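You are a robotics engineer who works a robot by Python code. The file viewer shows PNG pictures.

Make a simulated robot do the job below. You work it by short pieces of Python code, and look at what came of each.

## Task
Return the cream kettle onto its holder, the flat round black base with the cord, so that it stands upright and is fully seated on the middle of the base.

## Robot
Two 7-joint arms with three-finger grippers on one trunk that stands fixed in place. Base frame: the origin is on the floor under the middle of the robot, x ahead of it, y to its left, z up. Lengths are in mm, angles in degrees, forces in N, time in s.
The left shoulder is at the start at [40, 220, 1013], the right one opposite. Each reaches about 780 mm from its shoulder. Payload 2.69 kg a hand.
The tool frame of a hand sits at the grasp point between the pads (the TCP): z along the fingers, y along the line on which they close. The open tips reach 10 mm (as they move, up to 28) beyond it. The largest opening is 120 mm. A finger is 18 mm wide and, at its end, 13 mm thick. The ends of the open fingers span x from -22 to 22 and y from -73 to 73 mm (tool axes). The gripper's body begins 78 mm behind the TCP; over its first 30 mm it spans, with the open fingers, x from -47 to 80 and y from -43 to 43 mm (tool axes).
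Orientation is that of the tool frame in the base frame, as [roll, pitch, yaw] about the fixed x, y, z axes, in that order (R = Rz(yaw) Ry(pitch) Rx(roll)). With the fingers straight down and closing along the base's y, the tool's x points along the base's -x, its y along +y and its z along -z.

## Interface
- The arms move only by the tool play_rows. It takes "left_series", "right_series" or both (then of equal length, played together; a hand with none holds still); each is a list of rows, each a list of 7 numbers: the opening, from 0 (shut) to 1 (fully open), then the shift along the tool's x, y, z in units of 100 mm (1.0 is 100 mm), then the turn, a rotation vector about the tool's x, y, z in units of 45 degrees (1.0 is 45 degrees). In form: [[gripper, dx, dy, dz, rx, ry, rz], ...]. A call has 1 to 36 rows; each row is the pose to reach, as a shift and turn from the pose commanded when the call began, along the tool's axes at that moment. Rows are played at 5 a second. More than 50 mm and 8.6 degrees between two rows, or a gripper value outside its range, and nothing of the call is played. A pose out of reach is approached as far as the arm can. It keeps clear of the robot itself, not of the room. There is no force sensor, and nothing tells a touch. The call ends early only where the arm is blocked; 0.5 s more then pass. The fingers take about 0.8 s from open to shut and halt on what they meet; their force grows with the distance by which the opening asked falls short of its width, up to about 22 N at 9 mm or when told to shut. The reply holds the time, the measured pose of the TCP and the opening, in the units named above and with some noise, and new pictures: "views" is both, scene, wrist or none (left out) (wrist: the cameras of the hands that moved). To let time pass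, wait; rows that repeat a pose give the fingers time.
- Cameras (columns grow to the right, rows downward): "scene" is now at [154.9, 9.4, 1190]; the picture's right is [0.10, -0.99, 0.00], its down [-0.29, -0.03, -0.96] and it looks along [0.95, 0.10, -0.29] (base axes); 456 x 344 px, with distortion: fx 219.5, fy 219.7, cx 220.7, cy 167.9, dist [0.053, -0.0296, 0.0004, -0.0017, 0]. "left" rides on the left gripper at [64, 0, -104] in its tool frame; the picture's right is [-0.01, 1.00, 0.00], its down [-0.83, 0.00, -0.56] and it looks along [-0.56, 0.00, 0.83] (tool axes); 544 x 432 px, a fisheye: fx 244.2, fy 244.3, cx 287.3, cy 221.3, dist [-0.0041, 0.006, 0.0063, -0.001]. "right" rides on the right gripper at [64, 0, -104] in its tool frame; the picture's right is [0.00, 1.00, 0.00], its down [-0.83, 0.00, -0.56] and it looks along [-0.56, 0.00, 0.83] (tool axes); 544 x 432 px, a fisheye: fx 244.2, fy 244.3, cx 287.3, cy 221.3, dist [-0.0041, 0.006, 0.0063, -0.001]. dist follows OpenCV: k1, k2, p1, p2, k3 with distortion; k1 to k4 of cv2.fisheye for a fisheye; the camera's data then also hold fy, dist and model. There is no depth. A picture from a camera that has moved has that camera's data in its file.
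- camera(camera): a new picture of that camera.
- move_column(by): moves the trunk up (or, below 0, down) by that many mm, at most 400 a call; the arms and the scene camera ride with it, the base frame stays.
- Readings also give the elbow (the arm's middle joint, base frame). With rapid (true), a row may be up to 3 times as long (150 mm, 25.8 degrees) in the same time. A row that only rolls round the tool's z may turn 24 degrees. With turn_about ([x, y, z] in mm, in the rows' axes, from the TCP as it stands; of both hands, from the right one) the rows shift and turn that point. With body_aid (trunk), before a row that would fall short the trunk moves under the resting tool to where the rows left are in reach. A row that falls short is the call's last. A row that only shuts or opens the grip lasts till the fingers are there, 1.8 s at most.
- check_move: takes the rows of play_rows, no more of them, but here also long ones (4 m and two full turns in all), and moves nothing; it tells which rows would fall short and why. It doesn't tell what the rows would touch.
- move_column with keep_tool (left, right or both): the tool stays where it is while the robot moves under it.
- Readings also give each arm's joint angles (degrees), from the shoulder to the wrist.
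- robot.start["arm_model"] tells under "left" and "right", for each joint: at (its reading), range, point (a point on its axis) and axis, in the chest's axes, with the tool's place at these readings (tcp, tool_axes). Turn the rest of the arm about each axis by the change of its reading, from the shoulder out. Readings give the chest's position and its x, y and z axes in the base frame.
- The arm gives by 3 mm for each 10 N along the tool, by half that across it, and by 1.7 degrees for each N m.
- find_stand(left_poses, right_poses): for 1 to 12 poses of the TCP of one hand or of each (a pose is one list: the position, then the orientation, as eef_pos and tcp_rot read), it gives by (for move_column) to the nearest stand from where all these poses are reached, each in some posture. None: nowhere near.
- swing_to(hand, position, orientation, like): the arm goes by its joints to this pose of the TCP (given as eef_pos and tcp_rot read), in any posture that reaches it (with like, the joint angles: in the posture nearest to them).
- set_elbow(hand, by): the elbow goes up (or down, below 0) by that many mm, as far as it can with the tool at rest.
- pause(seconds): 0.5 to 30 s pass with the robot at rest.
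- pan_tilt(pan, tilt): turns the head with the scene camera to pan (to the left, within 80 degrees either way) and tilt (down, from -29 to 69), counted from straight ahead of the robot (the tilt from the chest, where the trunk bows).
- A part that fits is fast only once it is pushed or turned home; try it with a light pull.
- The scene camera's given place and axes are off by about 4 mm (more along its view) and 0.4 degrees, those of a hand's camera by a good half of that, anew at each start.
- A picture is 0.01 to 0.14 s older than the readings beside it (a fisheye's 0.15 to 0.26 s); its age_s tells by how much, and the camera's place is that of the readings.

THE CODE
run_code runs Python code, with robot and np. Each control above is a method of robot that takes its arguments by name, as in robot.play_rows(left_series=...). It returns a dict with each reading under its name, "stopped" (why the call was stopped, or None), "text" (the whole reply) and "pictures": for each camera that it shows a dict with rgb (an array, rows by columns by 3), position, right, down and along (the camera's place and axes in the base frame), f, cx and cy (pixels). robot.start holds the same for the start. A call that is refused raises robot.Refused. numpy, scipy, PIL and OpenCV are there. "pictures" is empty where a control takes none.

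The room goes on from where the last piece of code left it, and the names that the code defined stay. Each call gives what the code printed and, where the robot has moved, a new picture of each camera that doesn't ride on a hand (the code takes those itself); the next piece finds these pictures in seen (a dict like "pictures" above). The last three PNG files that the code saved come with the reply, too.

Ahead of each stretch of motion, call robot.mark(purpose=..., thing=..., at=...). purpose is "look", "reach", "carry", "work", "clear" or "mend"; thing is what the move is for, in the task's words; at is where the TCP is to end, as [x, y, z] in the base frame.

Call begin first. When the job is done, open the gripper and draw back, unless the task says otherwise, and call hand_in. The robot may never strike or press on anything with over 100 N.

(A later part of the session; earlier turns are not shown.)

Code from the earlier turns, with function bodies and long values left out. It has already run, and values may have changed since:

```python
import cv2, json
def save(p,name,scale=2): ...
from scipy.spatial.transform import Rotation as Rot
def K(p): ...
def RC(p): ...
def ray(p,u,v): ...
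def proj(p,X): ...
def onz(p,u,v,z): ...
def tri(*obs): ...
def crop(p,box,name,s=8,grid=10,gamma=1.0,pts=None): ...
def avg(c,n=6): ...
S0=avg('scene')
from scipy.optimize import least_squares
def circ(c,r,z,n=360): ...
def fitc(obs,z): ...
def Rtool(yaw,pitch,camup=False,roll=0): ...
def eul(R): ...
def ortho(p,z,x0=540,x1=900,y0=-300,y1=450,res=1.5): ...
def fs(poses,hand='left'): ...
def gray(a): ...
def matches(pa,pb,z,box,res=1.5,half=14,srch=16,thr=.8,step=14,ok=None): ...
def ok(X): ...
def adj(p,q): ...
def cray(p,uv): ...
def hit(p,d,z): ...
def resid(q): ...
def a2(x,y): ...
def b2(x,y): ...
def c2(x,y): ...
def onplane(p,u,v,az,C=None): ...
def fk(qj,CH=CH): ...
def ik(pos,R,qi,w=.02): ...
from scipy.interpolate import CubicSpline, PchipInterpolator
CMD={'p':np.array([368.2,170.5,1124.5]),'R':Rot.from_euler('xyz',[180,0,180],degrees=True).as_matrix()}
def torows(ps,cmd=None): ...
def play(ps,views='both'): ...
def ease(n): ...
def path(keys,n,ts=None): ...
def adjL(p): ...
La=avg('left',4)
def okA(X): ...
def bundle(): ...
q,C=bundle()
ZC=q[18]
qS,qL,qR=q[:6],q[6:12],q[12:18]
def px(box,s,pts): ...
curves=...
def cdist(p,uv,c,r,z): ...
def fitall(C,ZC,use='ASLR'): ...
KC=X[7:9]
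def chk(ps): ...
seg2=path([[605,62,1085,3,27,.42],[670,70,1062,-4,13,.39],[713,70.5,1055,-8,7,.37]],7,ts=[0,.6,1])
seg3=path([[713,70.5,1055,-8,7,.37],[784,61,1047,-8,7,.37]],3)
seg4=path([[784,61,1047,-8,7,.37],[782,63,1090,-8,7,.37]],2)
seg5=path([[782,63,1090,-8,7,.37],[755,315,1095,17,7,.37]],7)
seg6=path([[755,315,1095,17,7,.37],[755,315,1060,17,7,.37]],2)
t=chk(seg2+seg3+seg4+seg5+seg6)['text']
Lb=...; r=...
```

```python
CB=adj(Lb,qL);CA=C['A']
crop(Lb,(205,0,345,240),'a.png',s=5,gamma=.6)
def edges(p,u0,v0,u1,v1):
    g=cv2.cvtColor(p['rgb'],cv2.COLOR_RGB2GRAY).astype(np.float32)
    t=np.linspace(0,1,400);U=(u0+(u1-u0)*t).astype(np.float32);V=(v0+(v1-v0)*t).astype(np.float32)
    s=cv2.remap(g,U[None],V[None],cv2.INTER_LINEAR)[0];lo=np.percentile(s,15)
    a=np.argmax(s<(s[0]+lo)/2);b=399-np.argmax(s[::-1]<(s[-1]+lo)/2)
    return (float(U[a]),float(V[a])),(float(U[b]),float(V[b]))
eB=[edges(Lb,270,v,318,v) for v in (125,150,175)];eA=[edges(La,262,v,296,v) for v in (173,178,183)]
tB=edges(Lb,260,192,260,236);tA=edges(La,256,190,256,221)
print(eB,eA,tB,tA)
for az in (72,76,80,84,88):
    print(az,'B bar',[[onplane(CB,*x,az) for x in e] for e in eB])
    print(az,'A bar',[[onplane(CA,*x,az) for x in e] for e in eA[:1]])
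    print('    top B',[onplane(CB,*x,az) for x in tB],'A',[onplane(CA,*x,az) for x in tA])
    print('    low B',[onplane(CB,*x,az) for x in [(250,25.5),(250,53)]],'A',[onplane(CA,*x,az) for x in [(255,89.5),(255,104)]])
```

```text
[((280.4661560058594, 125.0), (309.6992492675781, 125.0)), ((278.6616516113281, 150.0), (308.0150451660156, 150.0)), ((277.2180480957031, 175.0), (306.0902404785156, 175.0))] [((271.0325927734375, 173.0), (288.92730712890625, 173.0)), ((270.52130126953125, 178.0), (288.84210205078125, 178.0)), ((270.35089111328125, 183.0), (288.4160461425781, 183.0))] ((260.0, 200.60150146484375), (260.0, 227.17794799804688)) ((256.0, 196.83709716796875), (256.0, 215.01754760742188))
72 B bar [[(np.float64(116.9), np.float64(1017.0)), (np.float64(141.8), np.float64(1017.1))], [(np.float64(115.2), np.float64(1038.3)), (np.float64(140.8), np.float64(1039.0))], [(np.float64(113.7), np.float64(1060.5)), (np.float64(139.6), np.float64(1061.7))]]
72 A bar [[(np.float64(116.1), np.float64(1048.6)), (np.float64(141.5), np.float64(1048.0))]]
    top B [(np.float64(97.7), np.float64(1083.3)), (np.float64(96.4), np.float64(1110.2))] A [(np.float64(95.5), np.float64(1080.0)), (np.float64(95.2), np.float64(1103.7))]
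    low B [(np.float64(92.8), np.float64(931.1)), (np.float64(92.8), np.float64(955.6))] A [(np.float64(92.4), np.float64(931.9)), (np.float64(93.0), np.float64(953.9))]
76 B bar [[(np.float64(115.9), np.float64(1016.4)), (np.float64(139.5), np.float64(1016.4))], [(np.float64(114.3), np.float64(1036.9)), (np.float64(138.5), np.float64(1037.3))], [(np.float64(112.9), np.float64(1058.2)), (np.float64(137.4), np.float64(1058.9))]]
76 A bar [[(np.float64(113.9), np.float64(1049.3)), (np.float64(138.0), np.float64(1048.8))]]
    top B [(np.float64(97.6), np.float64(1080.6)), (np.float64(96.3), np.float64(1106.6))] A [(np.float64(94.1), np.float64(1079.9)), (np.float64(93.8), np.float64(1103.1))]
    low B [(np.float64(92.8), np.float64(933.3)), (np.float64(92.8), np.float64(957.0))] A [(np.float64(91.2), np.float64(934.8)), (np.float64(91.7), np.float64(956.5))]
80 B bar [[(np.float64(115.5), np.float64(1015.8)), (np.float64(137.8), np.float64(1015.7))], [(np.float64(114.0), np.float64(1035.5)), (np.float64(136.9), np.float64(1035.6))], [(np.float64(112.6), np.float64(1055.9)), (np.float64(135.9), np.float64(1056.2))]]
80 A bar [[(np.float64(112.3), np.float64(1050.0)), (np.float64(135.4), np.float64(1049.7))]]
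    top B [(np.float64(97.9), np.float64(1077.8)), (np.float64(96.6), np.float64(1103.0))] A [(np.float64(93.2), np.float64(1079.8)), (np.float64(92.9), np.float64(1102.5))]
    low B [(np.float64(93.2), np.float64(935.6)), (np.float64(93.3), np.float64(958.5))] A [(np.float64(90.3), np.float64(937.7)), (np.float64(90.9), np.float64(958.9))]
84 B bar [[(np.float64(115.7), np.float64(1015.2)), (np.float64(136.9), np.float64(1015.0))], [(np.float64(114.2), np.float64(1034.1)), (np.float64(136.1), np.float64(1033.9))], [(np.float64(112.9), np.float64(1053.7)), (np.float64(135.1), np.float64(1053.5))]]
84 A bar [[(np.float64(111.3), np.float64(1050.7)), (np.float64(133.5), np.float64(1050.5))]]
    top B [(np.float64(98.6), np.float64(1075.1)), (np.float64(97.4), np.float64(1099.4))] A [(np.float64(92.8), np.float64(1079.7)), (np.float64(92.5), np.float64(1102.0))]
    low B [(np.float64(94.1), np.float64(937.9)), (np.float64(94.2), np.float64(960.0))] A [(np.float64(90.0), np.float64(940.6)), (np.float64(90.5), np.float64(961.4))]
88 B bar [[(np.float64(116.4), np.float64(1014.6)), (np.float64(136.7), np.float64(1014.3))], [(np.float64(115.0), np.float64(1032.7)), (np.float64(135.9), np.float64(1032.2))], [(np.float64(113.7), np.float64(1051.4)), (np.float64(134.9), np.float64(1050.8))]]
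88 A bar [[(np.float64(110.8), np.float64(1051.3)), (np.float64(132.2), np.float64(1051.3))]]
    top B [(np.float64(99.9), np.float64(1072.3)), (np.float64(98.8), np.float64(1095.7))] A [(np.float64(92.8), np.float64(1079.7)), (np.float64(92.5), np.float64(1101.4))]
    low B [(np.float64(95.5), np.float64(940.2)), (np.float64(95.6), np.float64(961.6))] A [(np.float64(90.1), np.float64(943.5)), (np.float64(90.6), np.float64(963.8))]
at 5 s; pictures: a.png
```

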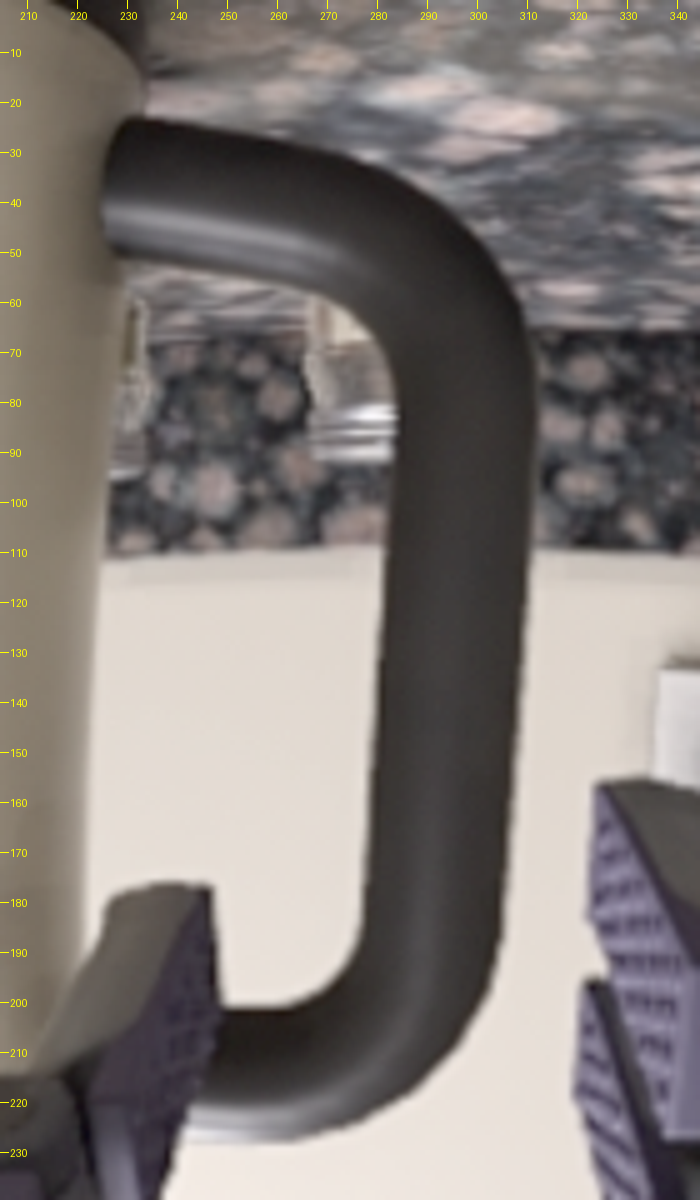

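```python
G=np.array([784,65.8,1049])
seg3=path([[713,70.5,1055,-8,7,.37],[750,71,1052,-9.5,6.5,.37],[*G,-10.5,6,.37]],5)
seg4=path([[*G,-10.5,6,.37],[783,68,1090,-10.5,6,.37]],2)
t=chk(seg3+seg4)['text'];print(t)
if t.startswith('every'):
    robot.mark(purpose='reach',thing='cream kettle (its handle)',at=G.tolist())
    r=play(seg3)
    Lc=avg('left',3);save(Lc,'a.png',2)
    Sc=avg('scene',4);crop(Sc,(140,105,310,225),'b.png',s=7,gamma=.65)
```

```text
every row is in reach
t: 6.7
left_eef_pos: [784.0, 66.3, 1049.9]
left_tcp_rot: [178.9, 84.1, 168.6]
left_opening: 44.5
left_joint angles: [126.7, 5.5, 62.0, 41.6, -145.9, -20.4, 87.8]
left_elbow: [327.0, 222.5, 1082.0]
right_eef_pos: [317.9, -131.8, 1155.3]
right_tcp_rot: [180.0, 0.0, -180.0]
right_opening: 120.1
right_joint angles: [169.3, 26.9, 80.8, 80.4, -39.8, -114.7, 60.7]
right_elbow: [190.3, -329.2, 1244.5]
left joints allow a turn about the tool's z of: [330.0, -140.0]
trunk travel left (down, up): [-380.0, 58.0]
chest position: [21.3, 0.1, 1020.6]
chest axes: [[0.9333, 0.0, -0.3592], [0.0, 1.0, 0.0], [0.3592, 0.0, 0.9333]]
head pan, tilt: [5.7, 17.1]
stopped None cmd [ 784.    65.8 1049. ] [-180.0, 84.0, 169.5]
err pos [0.  0.5 0.9] rot(base) [0.09, -0.12, 0.19]
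at 7 s; pictures: scene, a.png, b.png
```

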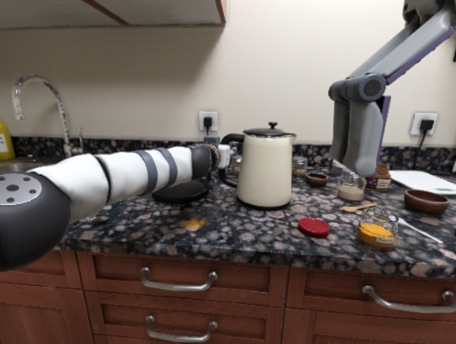

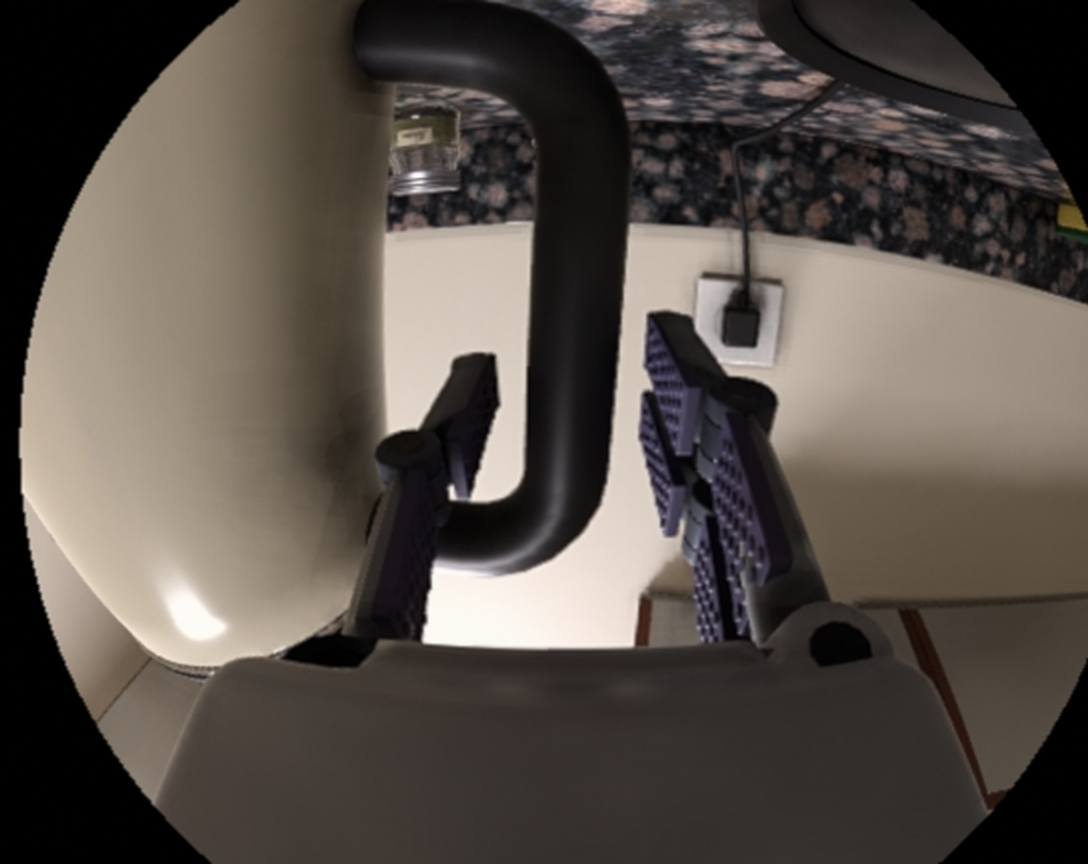

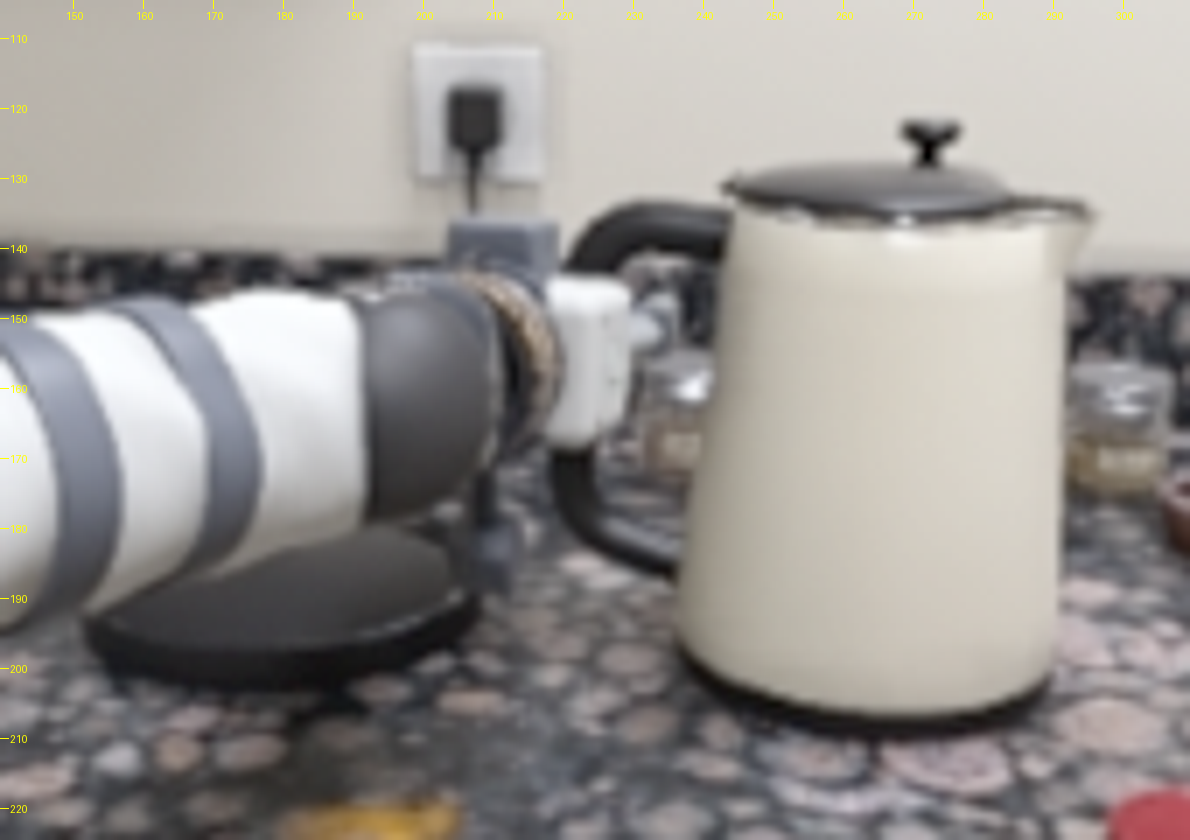

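```python
CC=adj(Lc,qL)
def hang(p,e):
    ds=[ray(p,*x)[1] for x in e];a=[np.arctan2(d[1],d[0]) for d in ds];return abs(a[1]-a[0]),np.mean(a)
eC=[edges(Lc,255,v,320,v) for v in (125,150)]
wB,aB=hang(CB,eB[0]);wC,aC=hang(CC,eC[0]);base_=np.linalg.norm((CC['position']-CB['position'])[:2])
dC=base_*np.sin(wB/2)/(np.sin(wC/2)-np.sin(wB/2));bar=CC['position'][:2]+dC*np.array([np.cos(aC),np.sin(aC)])
print('bar',bar,'dia',2*dC*np.sin(wC/2))
if abs(bar[0]-789)<9:
    r=play([(G,CMD['R'],0.0)]*2)
    Ld=avg('left',3);save(Ld,'a.png',2)
    Sd=avg('scene',4);crop(Sd,(140,105,310,225),'b.png',s=7,gamma=.65)
```

```text
bar [785.1  67.9] dia 22.337406800914042
t: 7.7
left_eef_pos: [784.9, 66.7, 1049.5]
left_tcp_rot: [170.3, 84.0, 160.1]
left_opening: 23.2
left_joint angles: [126.8, 5.2, 61.6, 41.4, -145.9, -20.6, 87.3]
left_elbow: [328.2, 224.0, 1079.0]
right_eef_pos: [318.0, -132.0, 1155.2]
right_tcp_rot: [180.0, 0.0, -180.0]
right_opening: 120.1
right_joint angles: [169.3, 26.9, 80.8, 80.4, -39.8, -114.7, 60.7]
right_elbow: [190.3, -329.2, 1244.5]
left joints allow a turn about the tool's z of: [330.0, -140.0]
trunk travel left (down, up): [-380.0, 58.0]
chest position: [21.4, 0.0, 1020.6]
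chest axes: [[0.9332, 0.0, -0.3593], [0.0, 1.0, 0.0001], [0.3593, -0.0001, 0.9332]]
head pan, tilt: [5.7, 17.1]
stopped None cmd [ 784.    65.8 1049. ] [-180.0, 84.0, 169.5]
err pos [0.9 0.9 0.5] rot(base) [0.98, -0.27, 0.25]
at 8 s; pictures: scene, a.png, b.png
```

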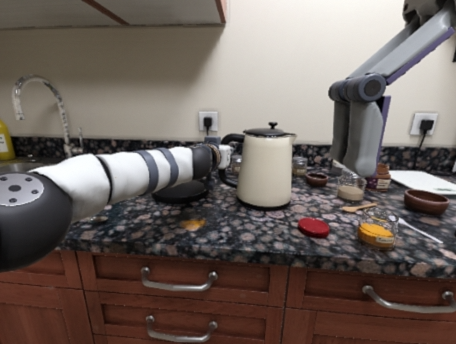

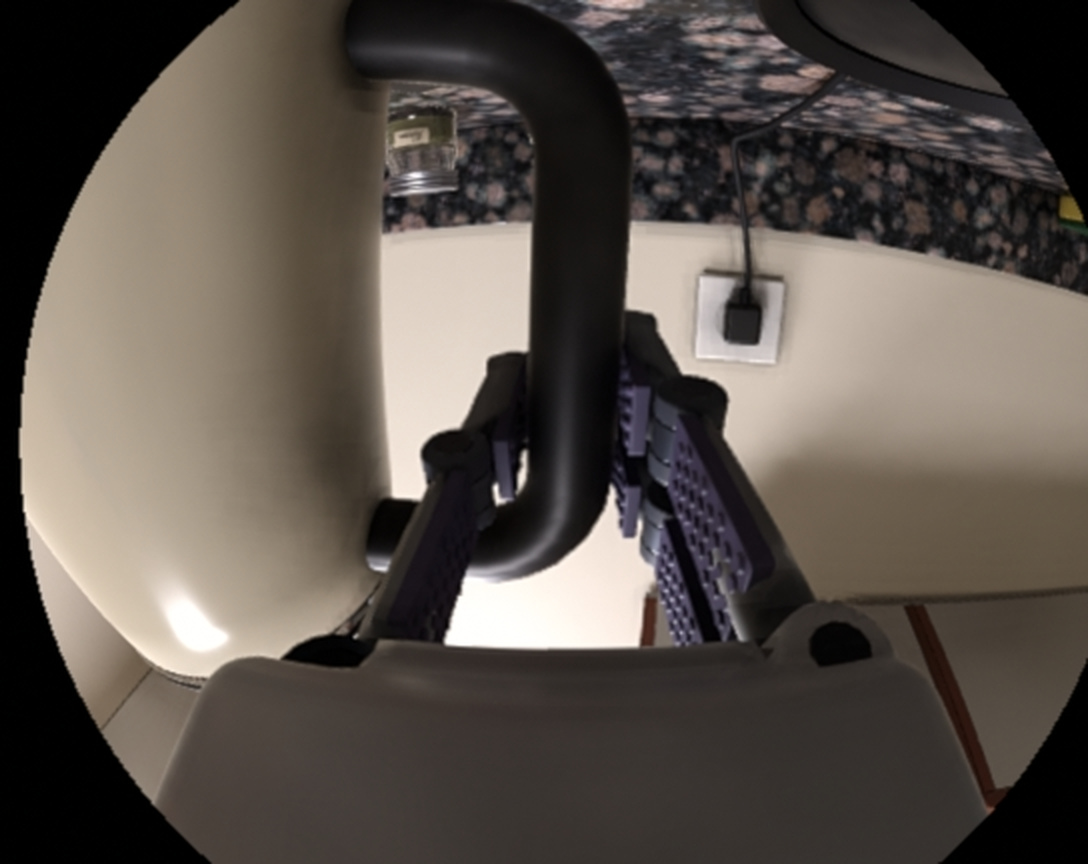

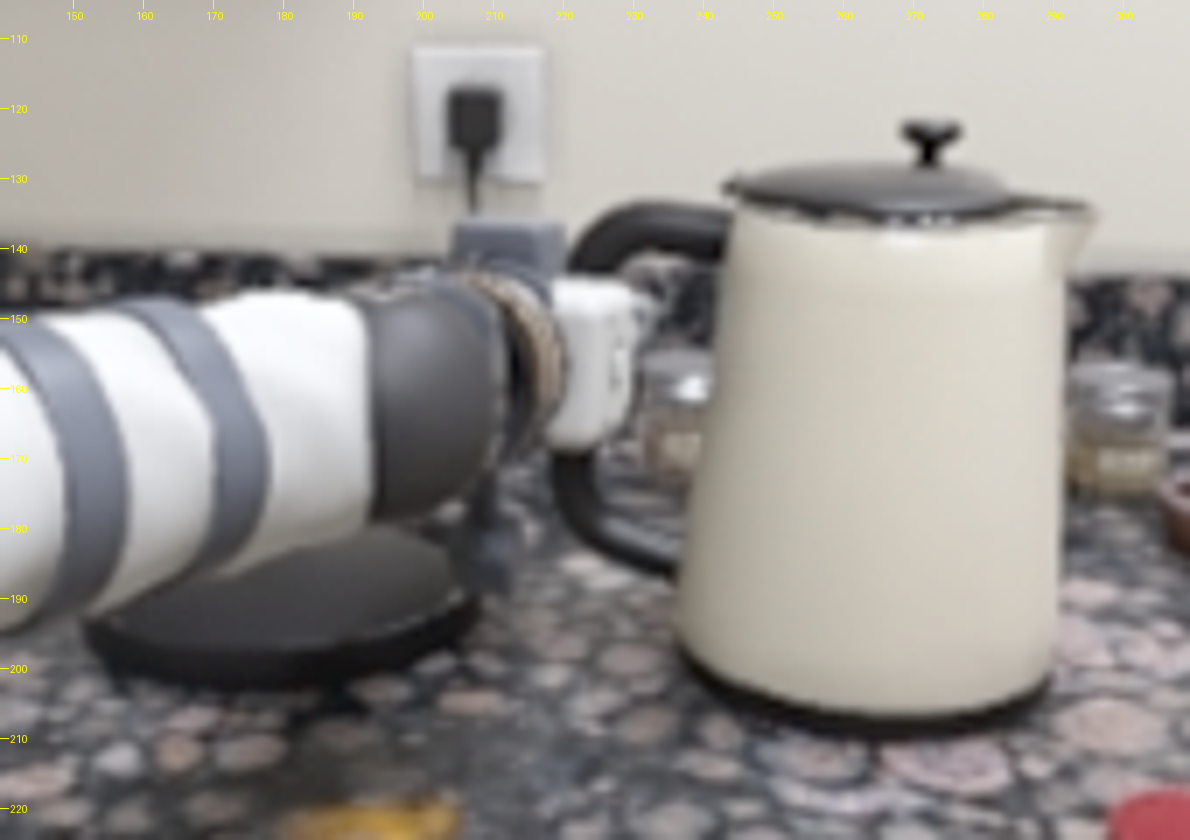

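```python
Tg=(np.array(r['left_eef_pos']),Rot.from_euler('xyz',r['left_tcp_rot'],degrees=True).as_matrix())
robot.mark(purpose='carry',thing='cream kettle',at=[758,321,1064])
seg4=path([[*G,-10.5,6,0],[783,68,1094,-10.5,6,0]],6)
r=play(seg4)
Le=avg('left',3);save(Le,'a.png',2)
Se=avg('scene',4);crop(Se,(140,95,310,225),'b.png',s=7,gamma=.65)
Re=avg('right',3);crop(Re,(240,240,500,340),'c.png',s=5,gamma=.65)
```

```text
t: 10.3
left_eef_pos: [783.7, 68.0, 1093.8]
left_tcp_rot: [174.8, 84.1, 164.7]
left_opening: 31.3
left_joint angles: [131.9, 3.1, 57.2, 37.2, -126.5, -18.1, 74.2]
left_elbow: [319.2, 211.6, 1104.4]
right_eef_pos: [319.4, -130.9, 1154.9]
right_tcp_rot: [180.0, -0.1, -180.0]
right_opening: 120.1
right_joint angles: [169.3, 26.9, 80.8, 80.4, -39.8, -114.7, 60.7]
right_elbow: [190.3, -329.2, 1244.5]
left joints allow a turn about the tool's z of: [340.0, -150.0]
trunk travel left (down, up): [-380.0, 58.0]
chest position: [21.4, -0.7, 1021.2]
chest axes: [[0.9328, 0.0, -0.3604], [0.0, 1.0, 0.0], [0.3604, 0.0, 0.9328]]
head pan, tilt: [5.7, 17.1]
stopped None cmd [ 783.   68. 1094.] [180.0, 84.0, 169.5]
err pos [ 0.7  0.  -0.2] rot(base) [0.5, -0.22, 0.37]
at 10 s; pictures: scene, a.png, b.png, c.png
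```

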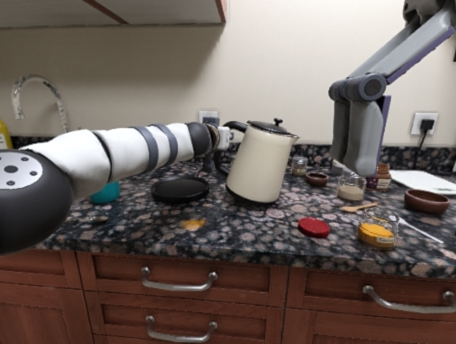

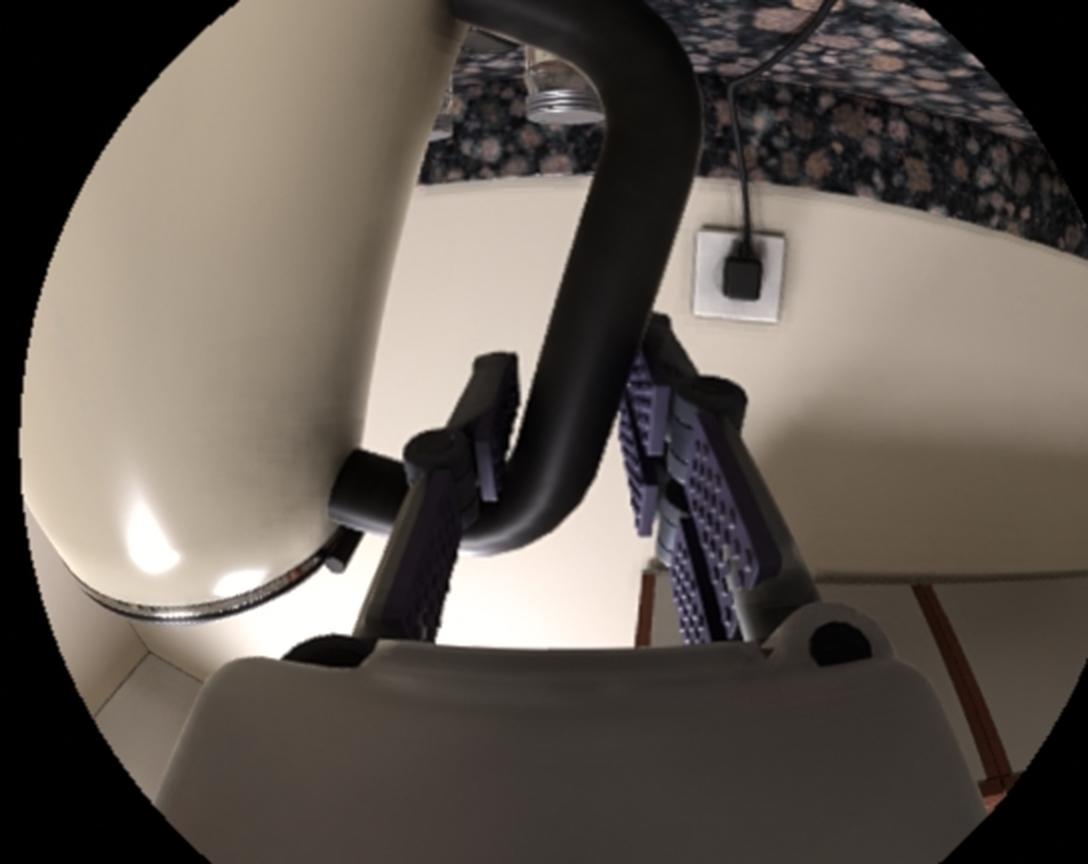

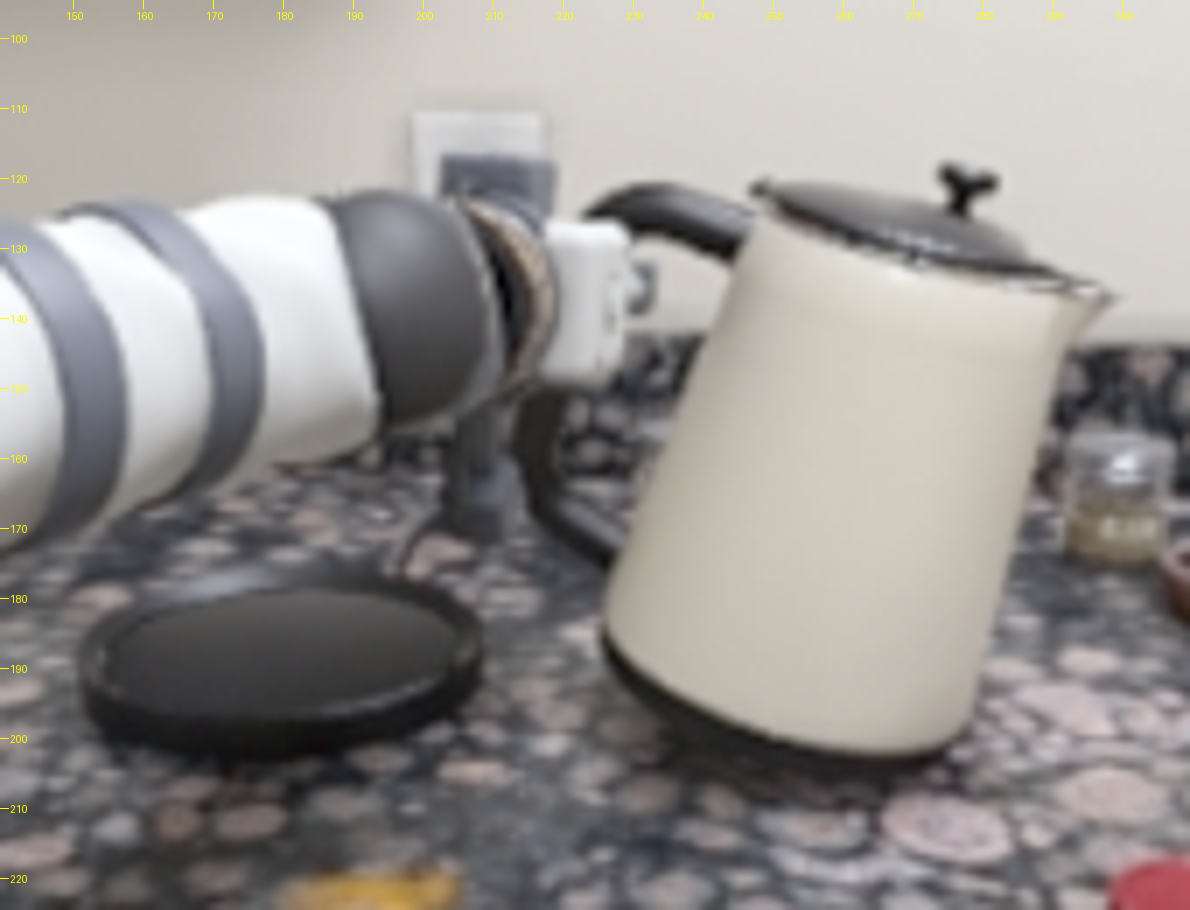

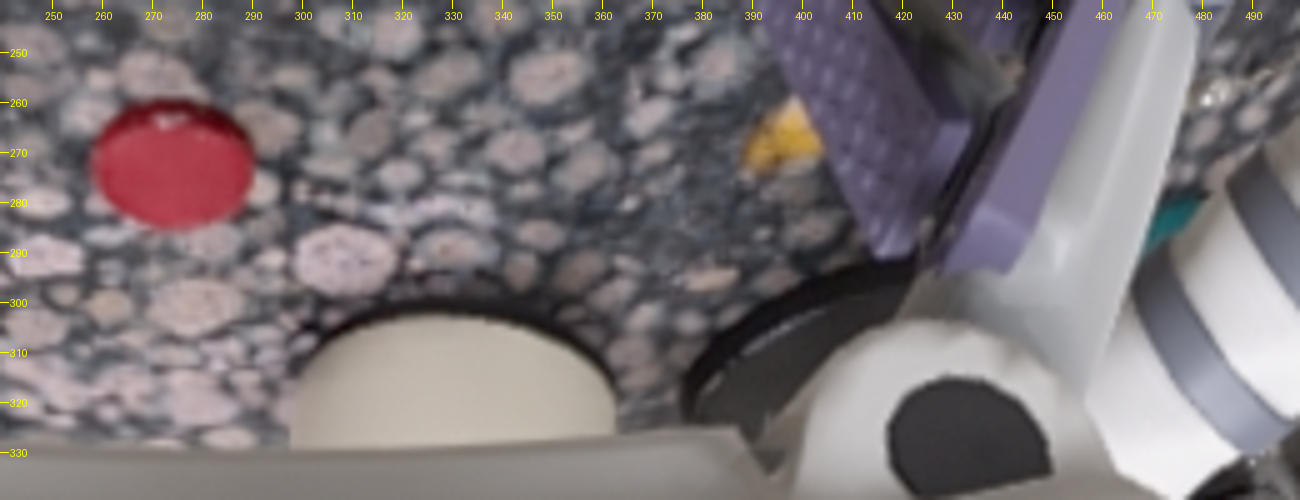

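```python
# kettle model (origin: centre of the foot), body profile from the upright views
def sil_r(p,u,v,c):
    o,d=ray(p,u,v);t=((c-o[:2])@d[:2])/(d[:2]@d[:2]);X=o+t*d;return np.linalg.norm(X[:2]-c),X[2]-ZC
def edge1(p,u0,v0,u1,v1):
    # strongest step along a line, sub-pixel
    g=cv2.GaussianBlur(p['rgb'].astype(np.float32),(0,0),.6)
    n=int(np.hypot(u1-u0,v1-v0)*10);t=np.linspace(0,1,n);U=(u0+(u1-u0)*t).astype(np.float32);V=(v0+(v1-v0)*t).astype(np.float32)
    s=cv2.remap(g,U[None],V[None],cv2.INTER_CUBIC)[0];d=np.linalg.norm(s[10:]-s[:-10],axis=1);i=d.argmax()+5
    return float(U[i]),float(V[i])
print('A',[np.array(sil_r(CA,*edge1(La,u-5,v,u+5,v),KC)) for u,v in [(246,82),(243,110),(238,145),(234,173),(127,90),(126,130),(127,160),(130,190)]])
print('B',[np.array(sil_r(CB,*edge1(Lb,u-5,v,u+5,v),KC)) for u,v in [(226,100),(223,130),(222,160),(222,180),(50,110),(62,150),(80,200),(95,238)]])
print('C',[np.array(sil_r(CC,*edge1(Lc,u-5,v,u+5,v),KC)) for u,v in [(193,105),(192,130),(192,170),(192,205),(27,275),(50,305)]])
print('S',[np.array(sil_r(C['S'],*edge1(S0,u-3,v,u+3,v),KC)) for u,v in [(244,135),(242,146),(241,152),(238,176),(236,190),(291.8,148),(291.5,170),(291,185),(290.7,195)]])
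for v in (75,100,125,150,175):
    e=edges(Lb,272,v,320,v) if v>110 else (edge1(Lb,278,v,288,v),edge1(Lb,305,v,316,v))
    print([onplane(CB,*x,79) for x in e])
crop(Se,(215,110,305,215),'b.png',s=11,gamma=.4)
```

```text
A [array([78.1, 18.5]), array([75.7, 58.6]), array([ 72.7, 104.7]), array([ 66. , 139.5]), array([76.8, 35.5]), array([71.5, 85.9]), array([ 68.6, 121.6]), array([ 64.7, 156.5])]
B [array([73.1, 83.4]), array([ 69.9, 108.7]), array([ 66.8, 134.7]), array([ 68.8, 152.9]), array([74.3, 68. ]), array([70.6, 98.7]), array([ 65.9, 140.3]), array([ 61.6, 176.7])]
C [array([74.6, 81.7]), array([72.5, 97.4]), array([ 69.6, 123.5]), array([ 66.8, 148.5]), array([ 63. , 151.3]), array([ 59.8, 178.5])]
S [array([ 61.1, 187.6]), array([ 65.4, 156.9]), array([ 66.7, 139.8]), array([74.9, 68.2]), array([77.4, 24.2]), array([ 66.3, 157.9]), array([72.4, 97.3]), array([75. , 53.8]), array([76. , 23.7])]
[(np.float64(117.3), np.float64(976.5)), (np.float64(139.3), np.float64(976.0))]
[(np.float64(117.2), np.float64(996.3)), (np.float64(139.2), np.float64(996.0))]
[(np.float64(115.5), np.float64(1015.9)), (np.float64(138.1), np.float64(1015.8))]
[(np.float64(114.0), np.float64(1035.8)), (np.float64(137.2), np.float64(1036.0))]
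[(np.float64(112.7), np.float64(1056.5)), (np.float64(136.3), np.float64(1056.8))]
at 10 s; pictures: b.png
```

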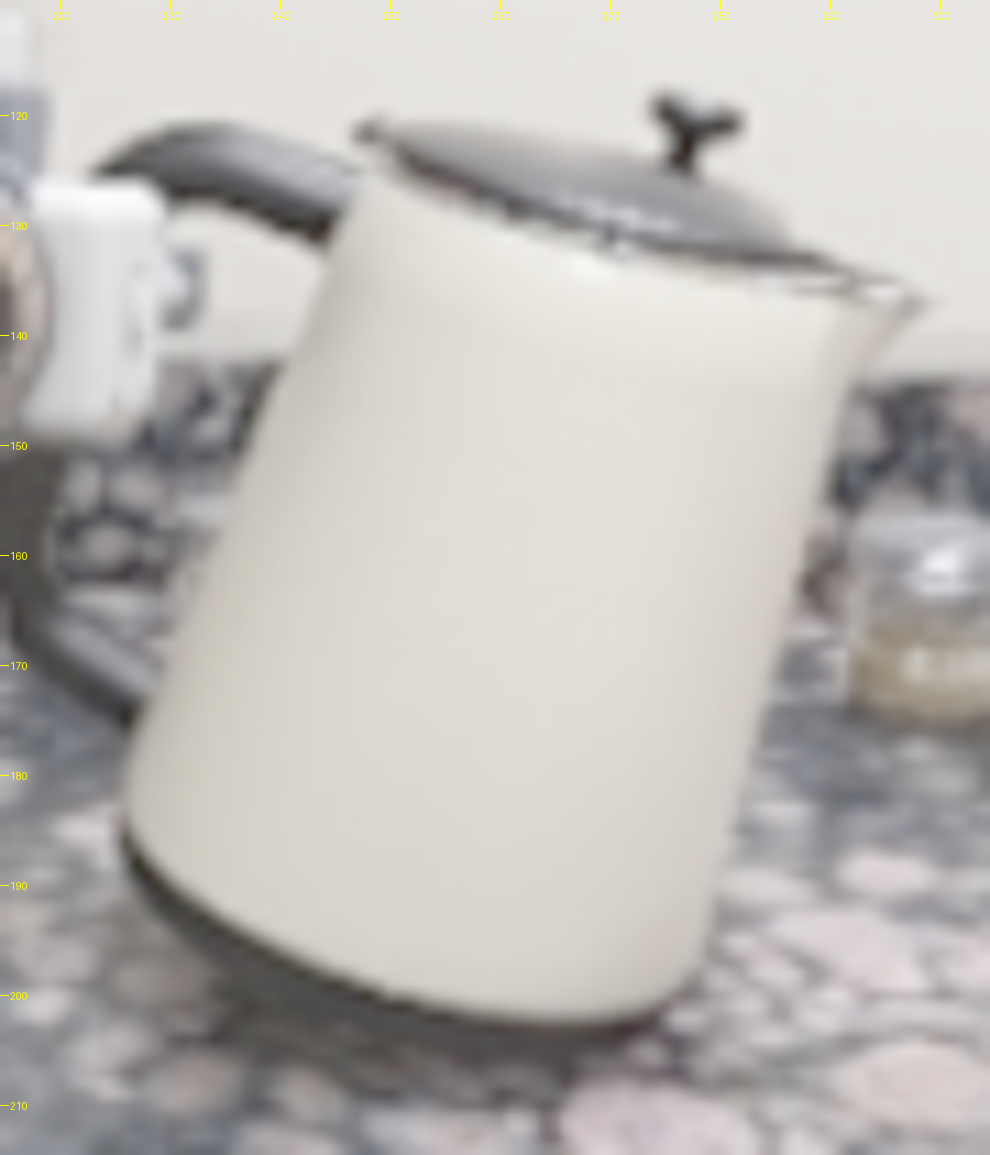

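```python
def cline(hp):
    P0=np.array([70,hp[0]]);P1=np.array(hp[1:3]);P2=np.array(hp[3:5]);P3=np.array([55,hp[5]])
    def bez(a,b,c,l):
        u=(a-b)/np.linalg.norm(a-b);v=(c-b)/np.linalg.norm(c-b);t=np.linspace(0,1,40)[:,None];w=.75
        return ((1-t)**2*(b+l*u)+2*w*t*(1-t)*b+t**2*(b+l*v))/((1-t)**2+2*w*t*(1-t)+t**2)
    A=bez(P0,P1,P2,hp[6]);B=bez(P1,P2,P3,hp[7])
    pl=np.vstack([np.linspace(P0,A[0],50)[:-1],A,np.linspace(A[-1],B[0],120)[1:-1],B,np.linspace(B[-1],P3,50)[1:]])
    return np.c_[pl[:,0],np.zeros(len(pl)),pl[:,1]]
def kR(x): return Rot.from_rotvec(np.radians([x[3],x[4],0])).as_matrix()@Rot.from_euler('z',x[5],degrees=True).as_matrix()
def loc(p,uv,x):
    R=kR(x);return R.T@(p['position']-x[:3]),np.array([R.T@ray(p,*a)[1] for a in uv])
def r_tube(p,uv,x,hp):
    o,D=loc(p,uv,x);c=cline(hp)-o;return np.array([np.linalg.norm(c-np.outer(c@d,d),axis=1).min()-hp[8] for d in D])
def r_cone(p,uv,x,cp):
    o,D=loc(p,uv,x);out=[]
    for d in D:
        t0=-(o[:2]@d[:2])/(d[:2]@d[:2]);Q=o+np.outer(t0+np.linspace(-25,25,101),d);h=Q[:,2]/100
        out.append((np.hypot(Q[:,0],Q[:,1])-(cp[0]+cp[1]*h+cp[2]*h*h)).min())
    return np.array(out)
def r_ring(p,uv,x,r,h):
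    o,D=loc(p,uv,x);c=circ((0,0),r,h,1440)-o;out=[]
    for d in D:
        e=c-np.outer(c@d,d);i=np.argmin((e**2).sum(1)+1e6*((c@d)>np.linalg.norm(o-[0,0,h])+10));t=c[(i+1)%1440]-c[i-1];n=np.cross(t,d);out.append(e[i]@n/np.linalg.norm(n))
    return np.array(out)
def snap(p,pts,n,L=4):
    return [edge1(p,u-L*a,v-L*b,u+L*a,v+L*b) for (u,v),(a,b) in zip(pts,n if isinstance(n,list) else [n]*len(pts))]
H=(1,0);V=(0,1);D1=(.707,.707);D2=(.707,-.707)
obs0=[(CB,'t',snap(Lb,[(240,24),(260,27),(250,53),(260,55),(256,201),(256,227)],V,3)+snap(Lb,[(284,80),(312,80),(282,105),(311,105),(280,125),(310,125),(278,150),(308,150),(277,175),(306,175)],H,3)+snap(Lb,[(298,43),(278,63)],D2,3)+snap(Lb,[(272,196),(292,214)],D1,3)),
 (CC,'t',snap(Lc,[(215,41),(230,43),(240,251),(240,287)],V,4)+snap(Lc,[(269,85),(315,85),(266,125),(313,125),(264,170),(310,170),(263,210),(306,210)],H,4)+snap(Lc,[(295,27),(260,55)],D2,4)+snap(Lc,[(258,246),(288,270)],D1,4)),
 (CA,'t',snap(La,[(255,197),(255,215),(255,89.5),(255,104)],V,3)+snap(La,[(271,178),(289,178),(275,128),(291,128)],H,3)),
 (CA,'c',snap(La,[(246,82),(243,110),(235.5,165),(234,173),(127,90),(126,130),(127,160),(130,190)],H,3)),
 (CB,'c',snap(Lb,[(226,100),(223,130),(222,160),(50,110),(62,150),(80,200),(95,238)],H,5)),
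 (CC,'c',snap(Lc,[(193,105),(192,130),(192,170),(192,205),(27,275),(50,305)],H,5)),
 (C['S'],'c',snap(S0,[(242,146),(241,152),(238,176),(236,190),(291.8,148),(291.5,170),(291,185),(290.7,195)],H,2.5)),
 (CA,'r',curves['ket_ring']['A']),(C['S'],'r',curves['ket_ring']['S']),(C['R'],'r',curves['ket_ring']['R'])]
def res_all(obs,x,hp,cp):
    out=[]
    for p,k,uv in obs:
        w=1/(.3+np.linalg.norm(p['position']-x[:3])/600)
        if k=='t': out.append(w*r_tube(p,uv,x,hp))
        if k=='c': out.append(w*r_cone(p,uv,x,cp))
        if k=='r': out.append(w*r_ring(p,uv,x,cp[3],cp[4]))
    return np.concatenate(out)
f=lambda y:res_all(obs0,np.r_[y[0],y[1],ZC,0,0,y[2]],y[3:12],y[12:17])
s=least_squares(f,[763,-58,79,30,131,44,123,182,179,28,28,11.3,79,-8,0,78,15.5],loss='soft_l1',f_scale=.5,diff_step=1e-3)
print(s.x,np.sqrt(np.mean(s.fun**2)));HP=s.x[3:12];CP=s.x[12:17];X0=np.r_[s.x[0],s.x[1],ZC,0,0,s.x[2]]
def draw(p,x,box,name,s=5,gamma=.6,extra=None):
    R=kR(x);pts=np.vstack([circ((0,0),CP[3],CP[4],90),circ((0,0),74,0,90),circ((0,0),61,190,60),cline(HP)[::4],[[-12,0,222]]])@R.T+x[:3]
    if extra is not None: pts=np.vstack([pts,extra])
    crop(p,box,name,s=s,gamma=gamma,pts=proj(p,pts))
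def fitpose(obs,xi):
    s=least_squares(lambda y:res_all(obs,xi+y-100,HP,CP),np.full(6,100.),loss='soft_l1',f_scale=.5,diff_step=1e-3);x=xi+s.x-100
    foot=circ((0,0),74,0)@kR(x).T+x[:3]
    print('pose',x,'rms',round(np.sqrt(np.mean(s.fun**2)),2),'tilt',round(np.hypot(x[3],x[4]),1),'lowest',foot[foot[:,2].argmin()],'ZC',round(ZC,1));return x
Se_,Le_,Re_=adj(Se,qS),adj(Le,qL),adj(Re,qR)
obs=[(Se_,'c',snap(Se,[(240,144),(236,154),(231,166),(227,178),(290.5,148),(287,165),(283.5,179),(280,191)],H,2.5)),
(Se_,'r',snap(Se,[(230,190.5),(238,195.5),(248,199.5),(258,202),(268,202.3)],V,2.5)),
(Re_,'r',snap(Re,[(305,308),(315,303),(326,302),(340,304),(352,310)],V,3)),
(Le_,'c',snap(Le,[(206,100),(196,135),(187,175),(183,205)],H,5)),
(Le_,'t',snap(Le,[(302,60),(351,60),(294,100),(344,100),(280,145),(330,145),(262,205),(307,210)],H,5)+snap(Le,[(190,227),(190,265),(240,277),(270,22)],V,5))]
Xe=fitpose(obs,X0+[0,28,15,12,-2,0])
draw(Se_,Xe,(195,105,305,215),'b.png',s=9);draw(Le_,Xe,(0,0,420,340),'a.png',s=3)
```

```text
[764.5 -58.2  80.1  29.5 130.3  49.5 121.3 194.1 167.3  23.5  42.8  11.4  79.3  -4.9  -2.8  78.3  14.6] 0.898341253704772
pose [764.1 -20.4 929.4  13.5  -1.3  80. ] rms 1.18 tilt 13.5 lowest [756.6 -91.9 912.1] ZC 910.5
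at 10 s; pictures: b.png, a.png
```

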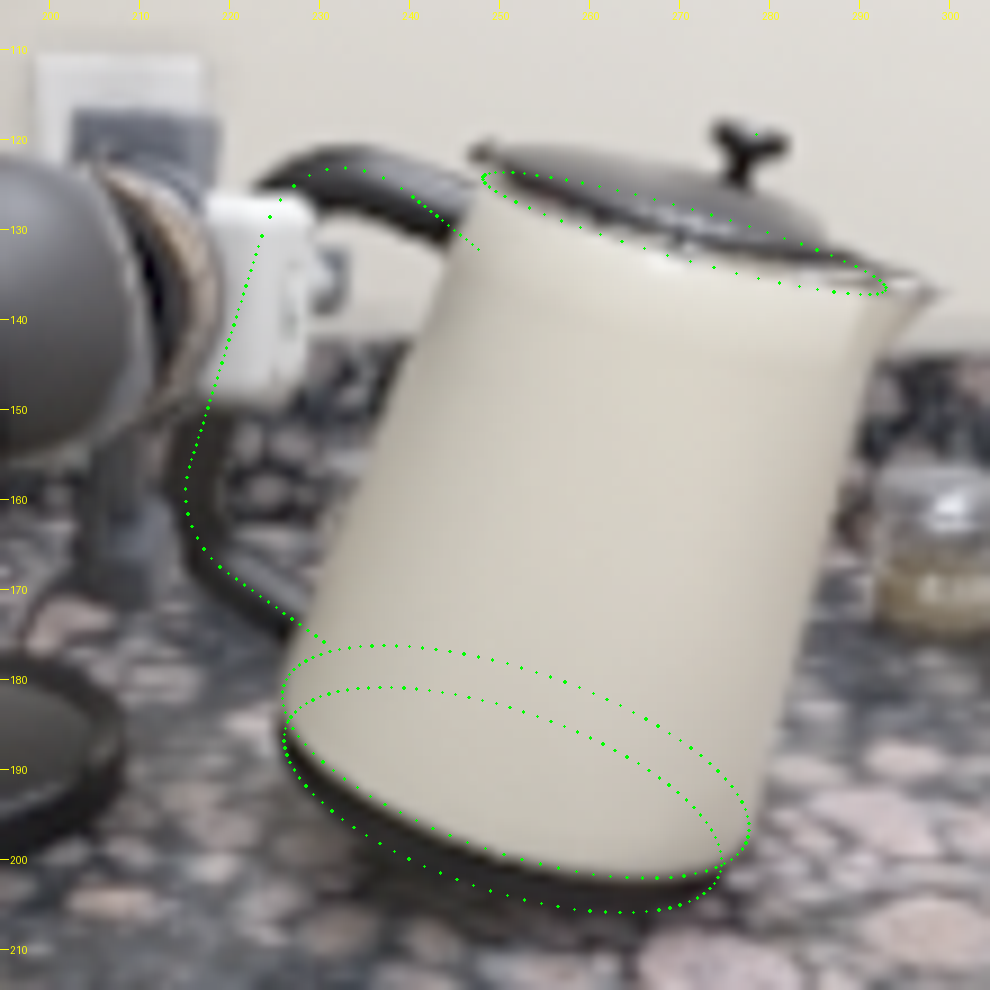

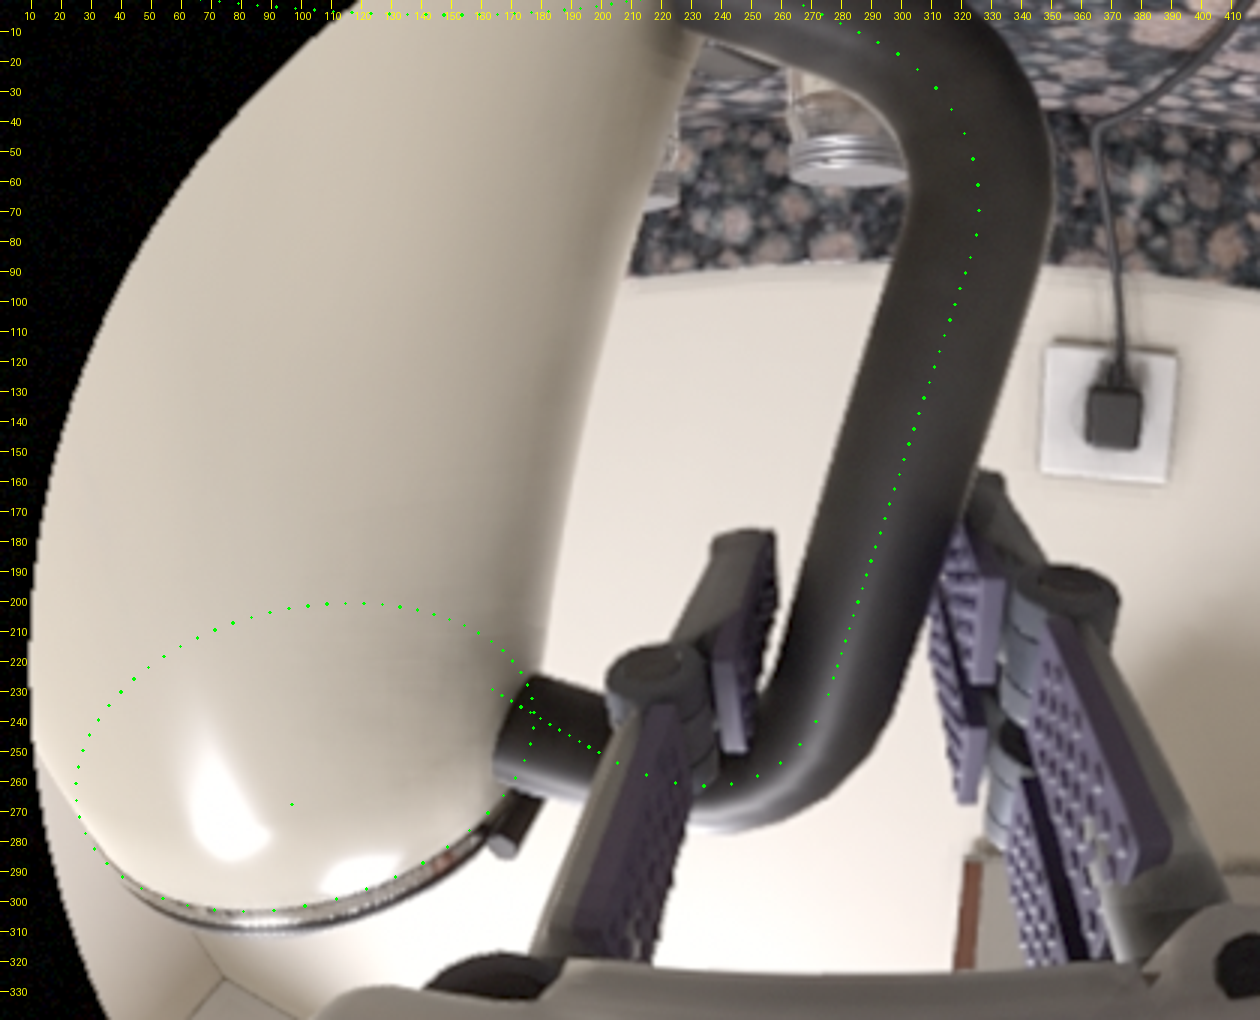

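```python
def Rt(yaw,pitch,roll):
    a=np.array([np.cos(np.radians(yaw)),np.sin(np.radians(yaw)),0])
    return Rot.from_rotvec(-a*np.radians(roll)).as_matrix()@Rtool(yaw,pitch)
def pathr(keys,n,ts=None):
    keys=np.array(keys,float); ts=np.linspace(0,1,len(keys)) if ts is None else ts
    f=PchipInterpolator(ts,keys) if len(keys)>2 else (lambda t:keys[0]+(keys[1]-keys[0])*t)
    return [(k[:3],Rt(*k[3:6]),float(np.clip(k[6],0,1))) for k in (f(t) for t in ease(n))]
k0=[783,68,1094,-10.5,6,0,0];k1=[782,73,1103,-10.5,6,18,0]
seg=pathr([k0,k1],8)
t=chk(seg)['text'];print(t)
if t.startswith('every'):
    r=play(seg)
    Lf=avg('left',3);save(Lf,'a.png',2)
    Sf=avg('scene',4);crop(Sf,(140,95,310,225),'b.png',s=7,gamma=.65)
    Rf=avg('right',3);crop(Rf,(240,240,500,340),'c.png',s=5,gamma=.65)
```

```text
every row is in reach
t: 13.3
left_eef_pos: [783.1, 72.1, 1102.8]
left_tcp_rot: [-107.3, 71.2, -118.8]
left_opening: 32.8
left_joint angles: [131.4, 5.8, 62.9, 38.3, -124.8, -17.2, 85.0]
left_elbow: [317.9, 225.2, 1104.9]
right_eef_pos: [319.7, -130.9, 1154.7]
right_tcp_rot: [180.0, -0.1, -180.0]
right_opening: 120.1
right_joint angles: [169.3, 26.9, 80.8, 80.4, -39.8, -114.7, 60.7]
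right_elbow: [190.3, -329.2, 1244.5]
left joints allow a turn about the tool's z of: [350.0, -130.0]
trunk travel left (down, up): [-380.0, 58.0]
chest position: [21.6, -0.8, 1021.2]
chest axes: [[0.9327, 0.0, -0.3606], [0.0, 1.0, 0.0001], [0.3606, -0.0001, 0.9327]]
head pan, tilt: [5.7, 17.1]
stopped None cmd [ 782.   73. 1103.] [-107.83, 71.06, -119.28]
err pos [ 1.1 -0.9 -0.2] rot(base) [0.04, -0.22, -0.02]
at 13 s; pictures: scene, a.png, b.png, c.png
```

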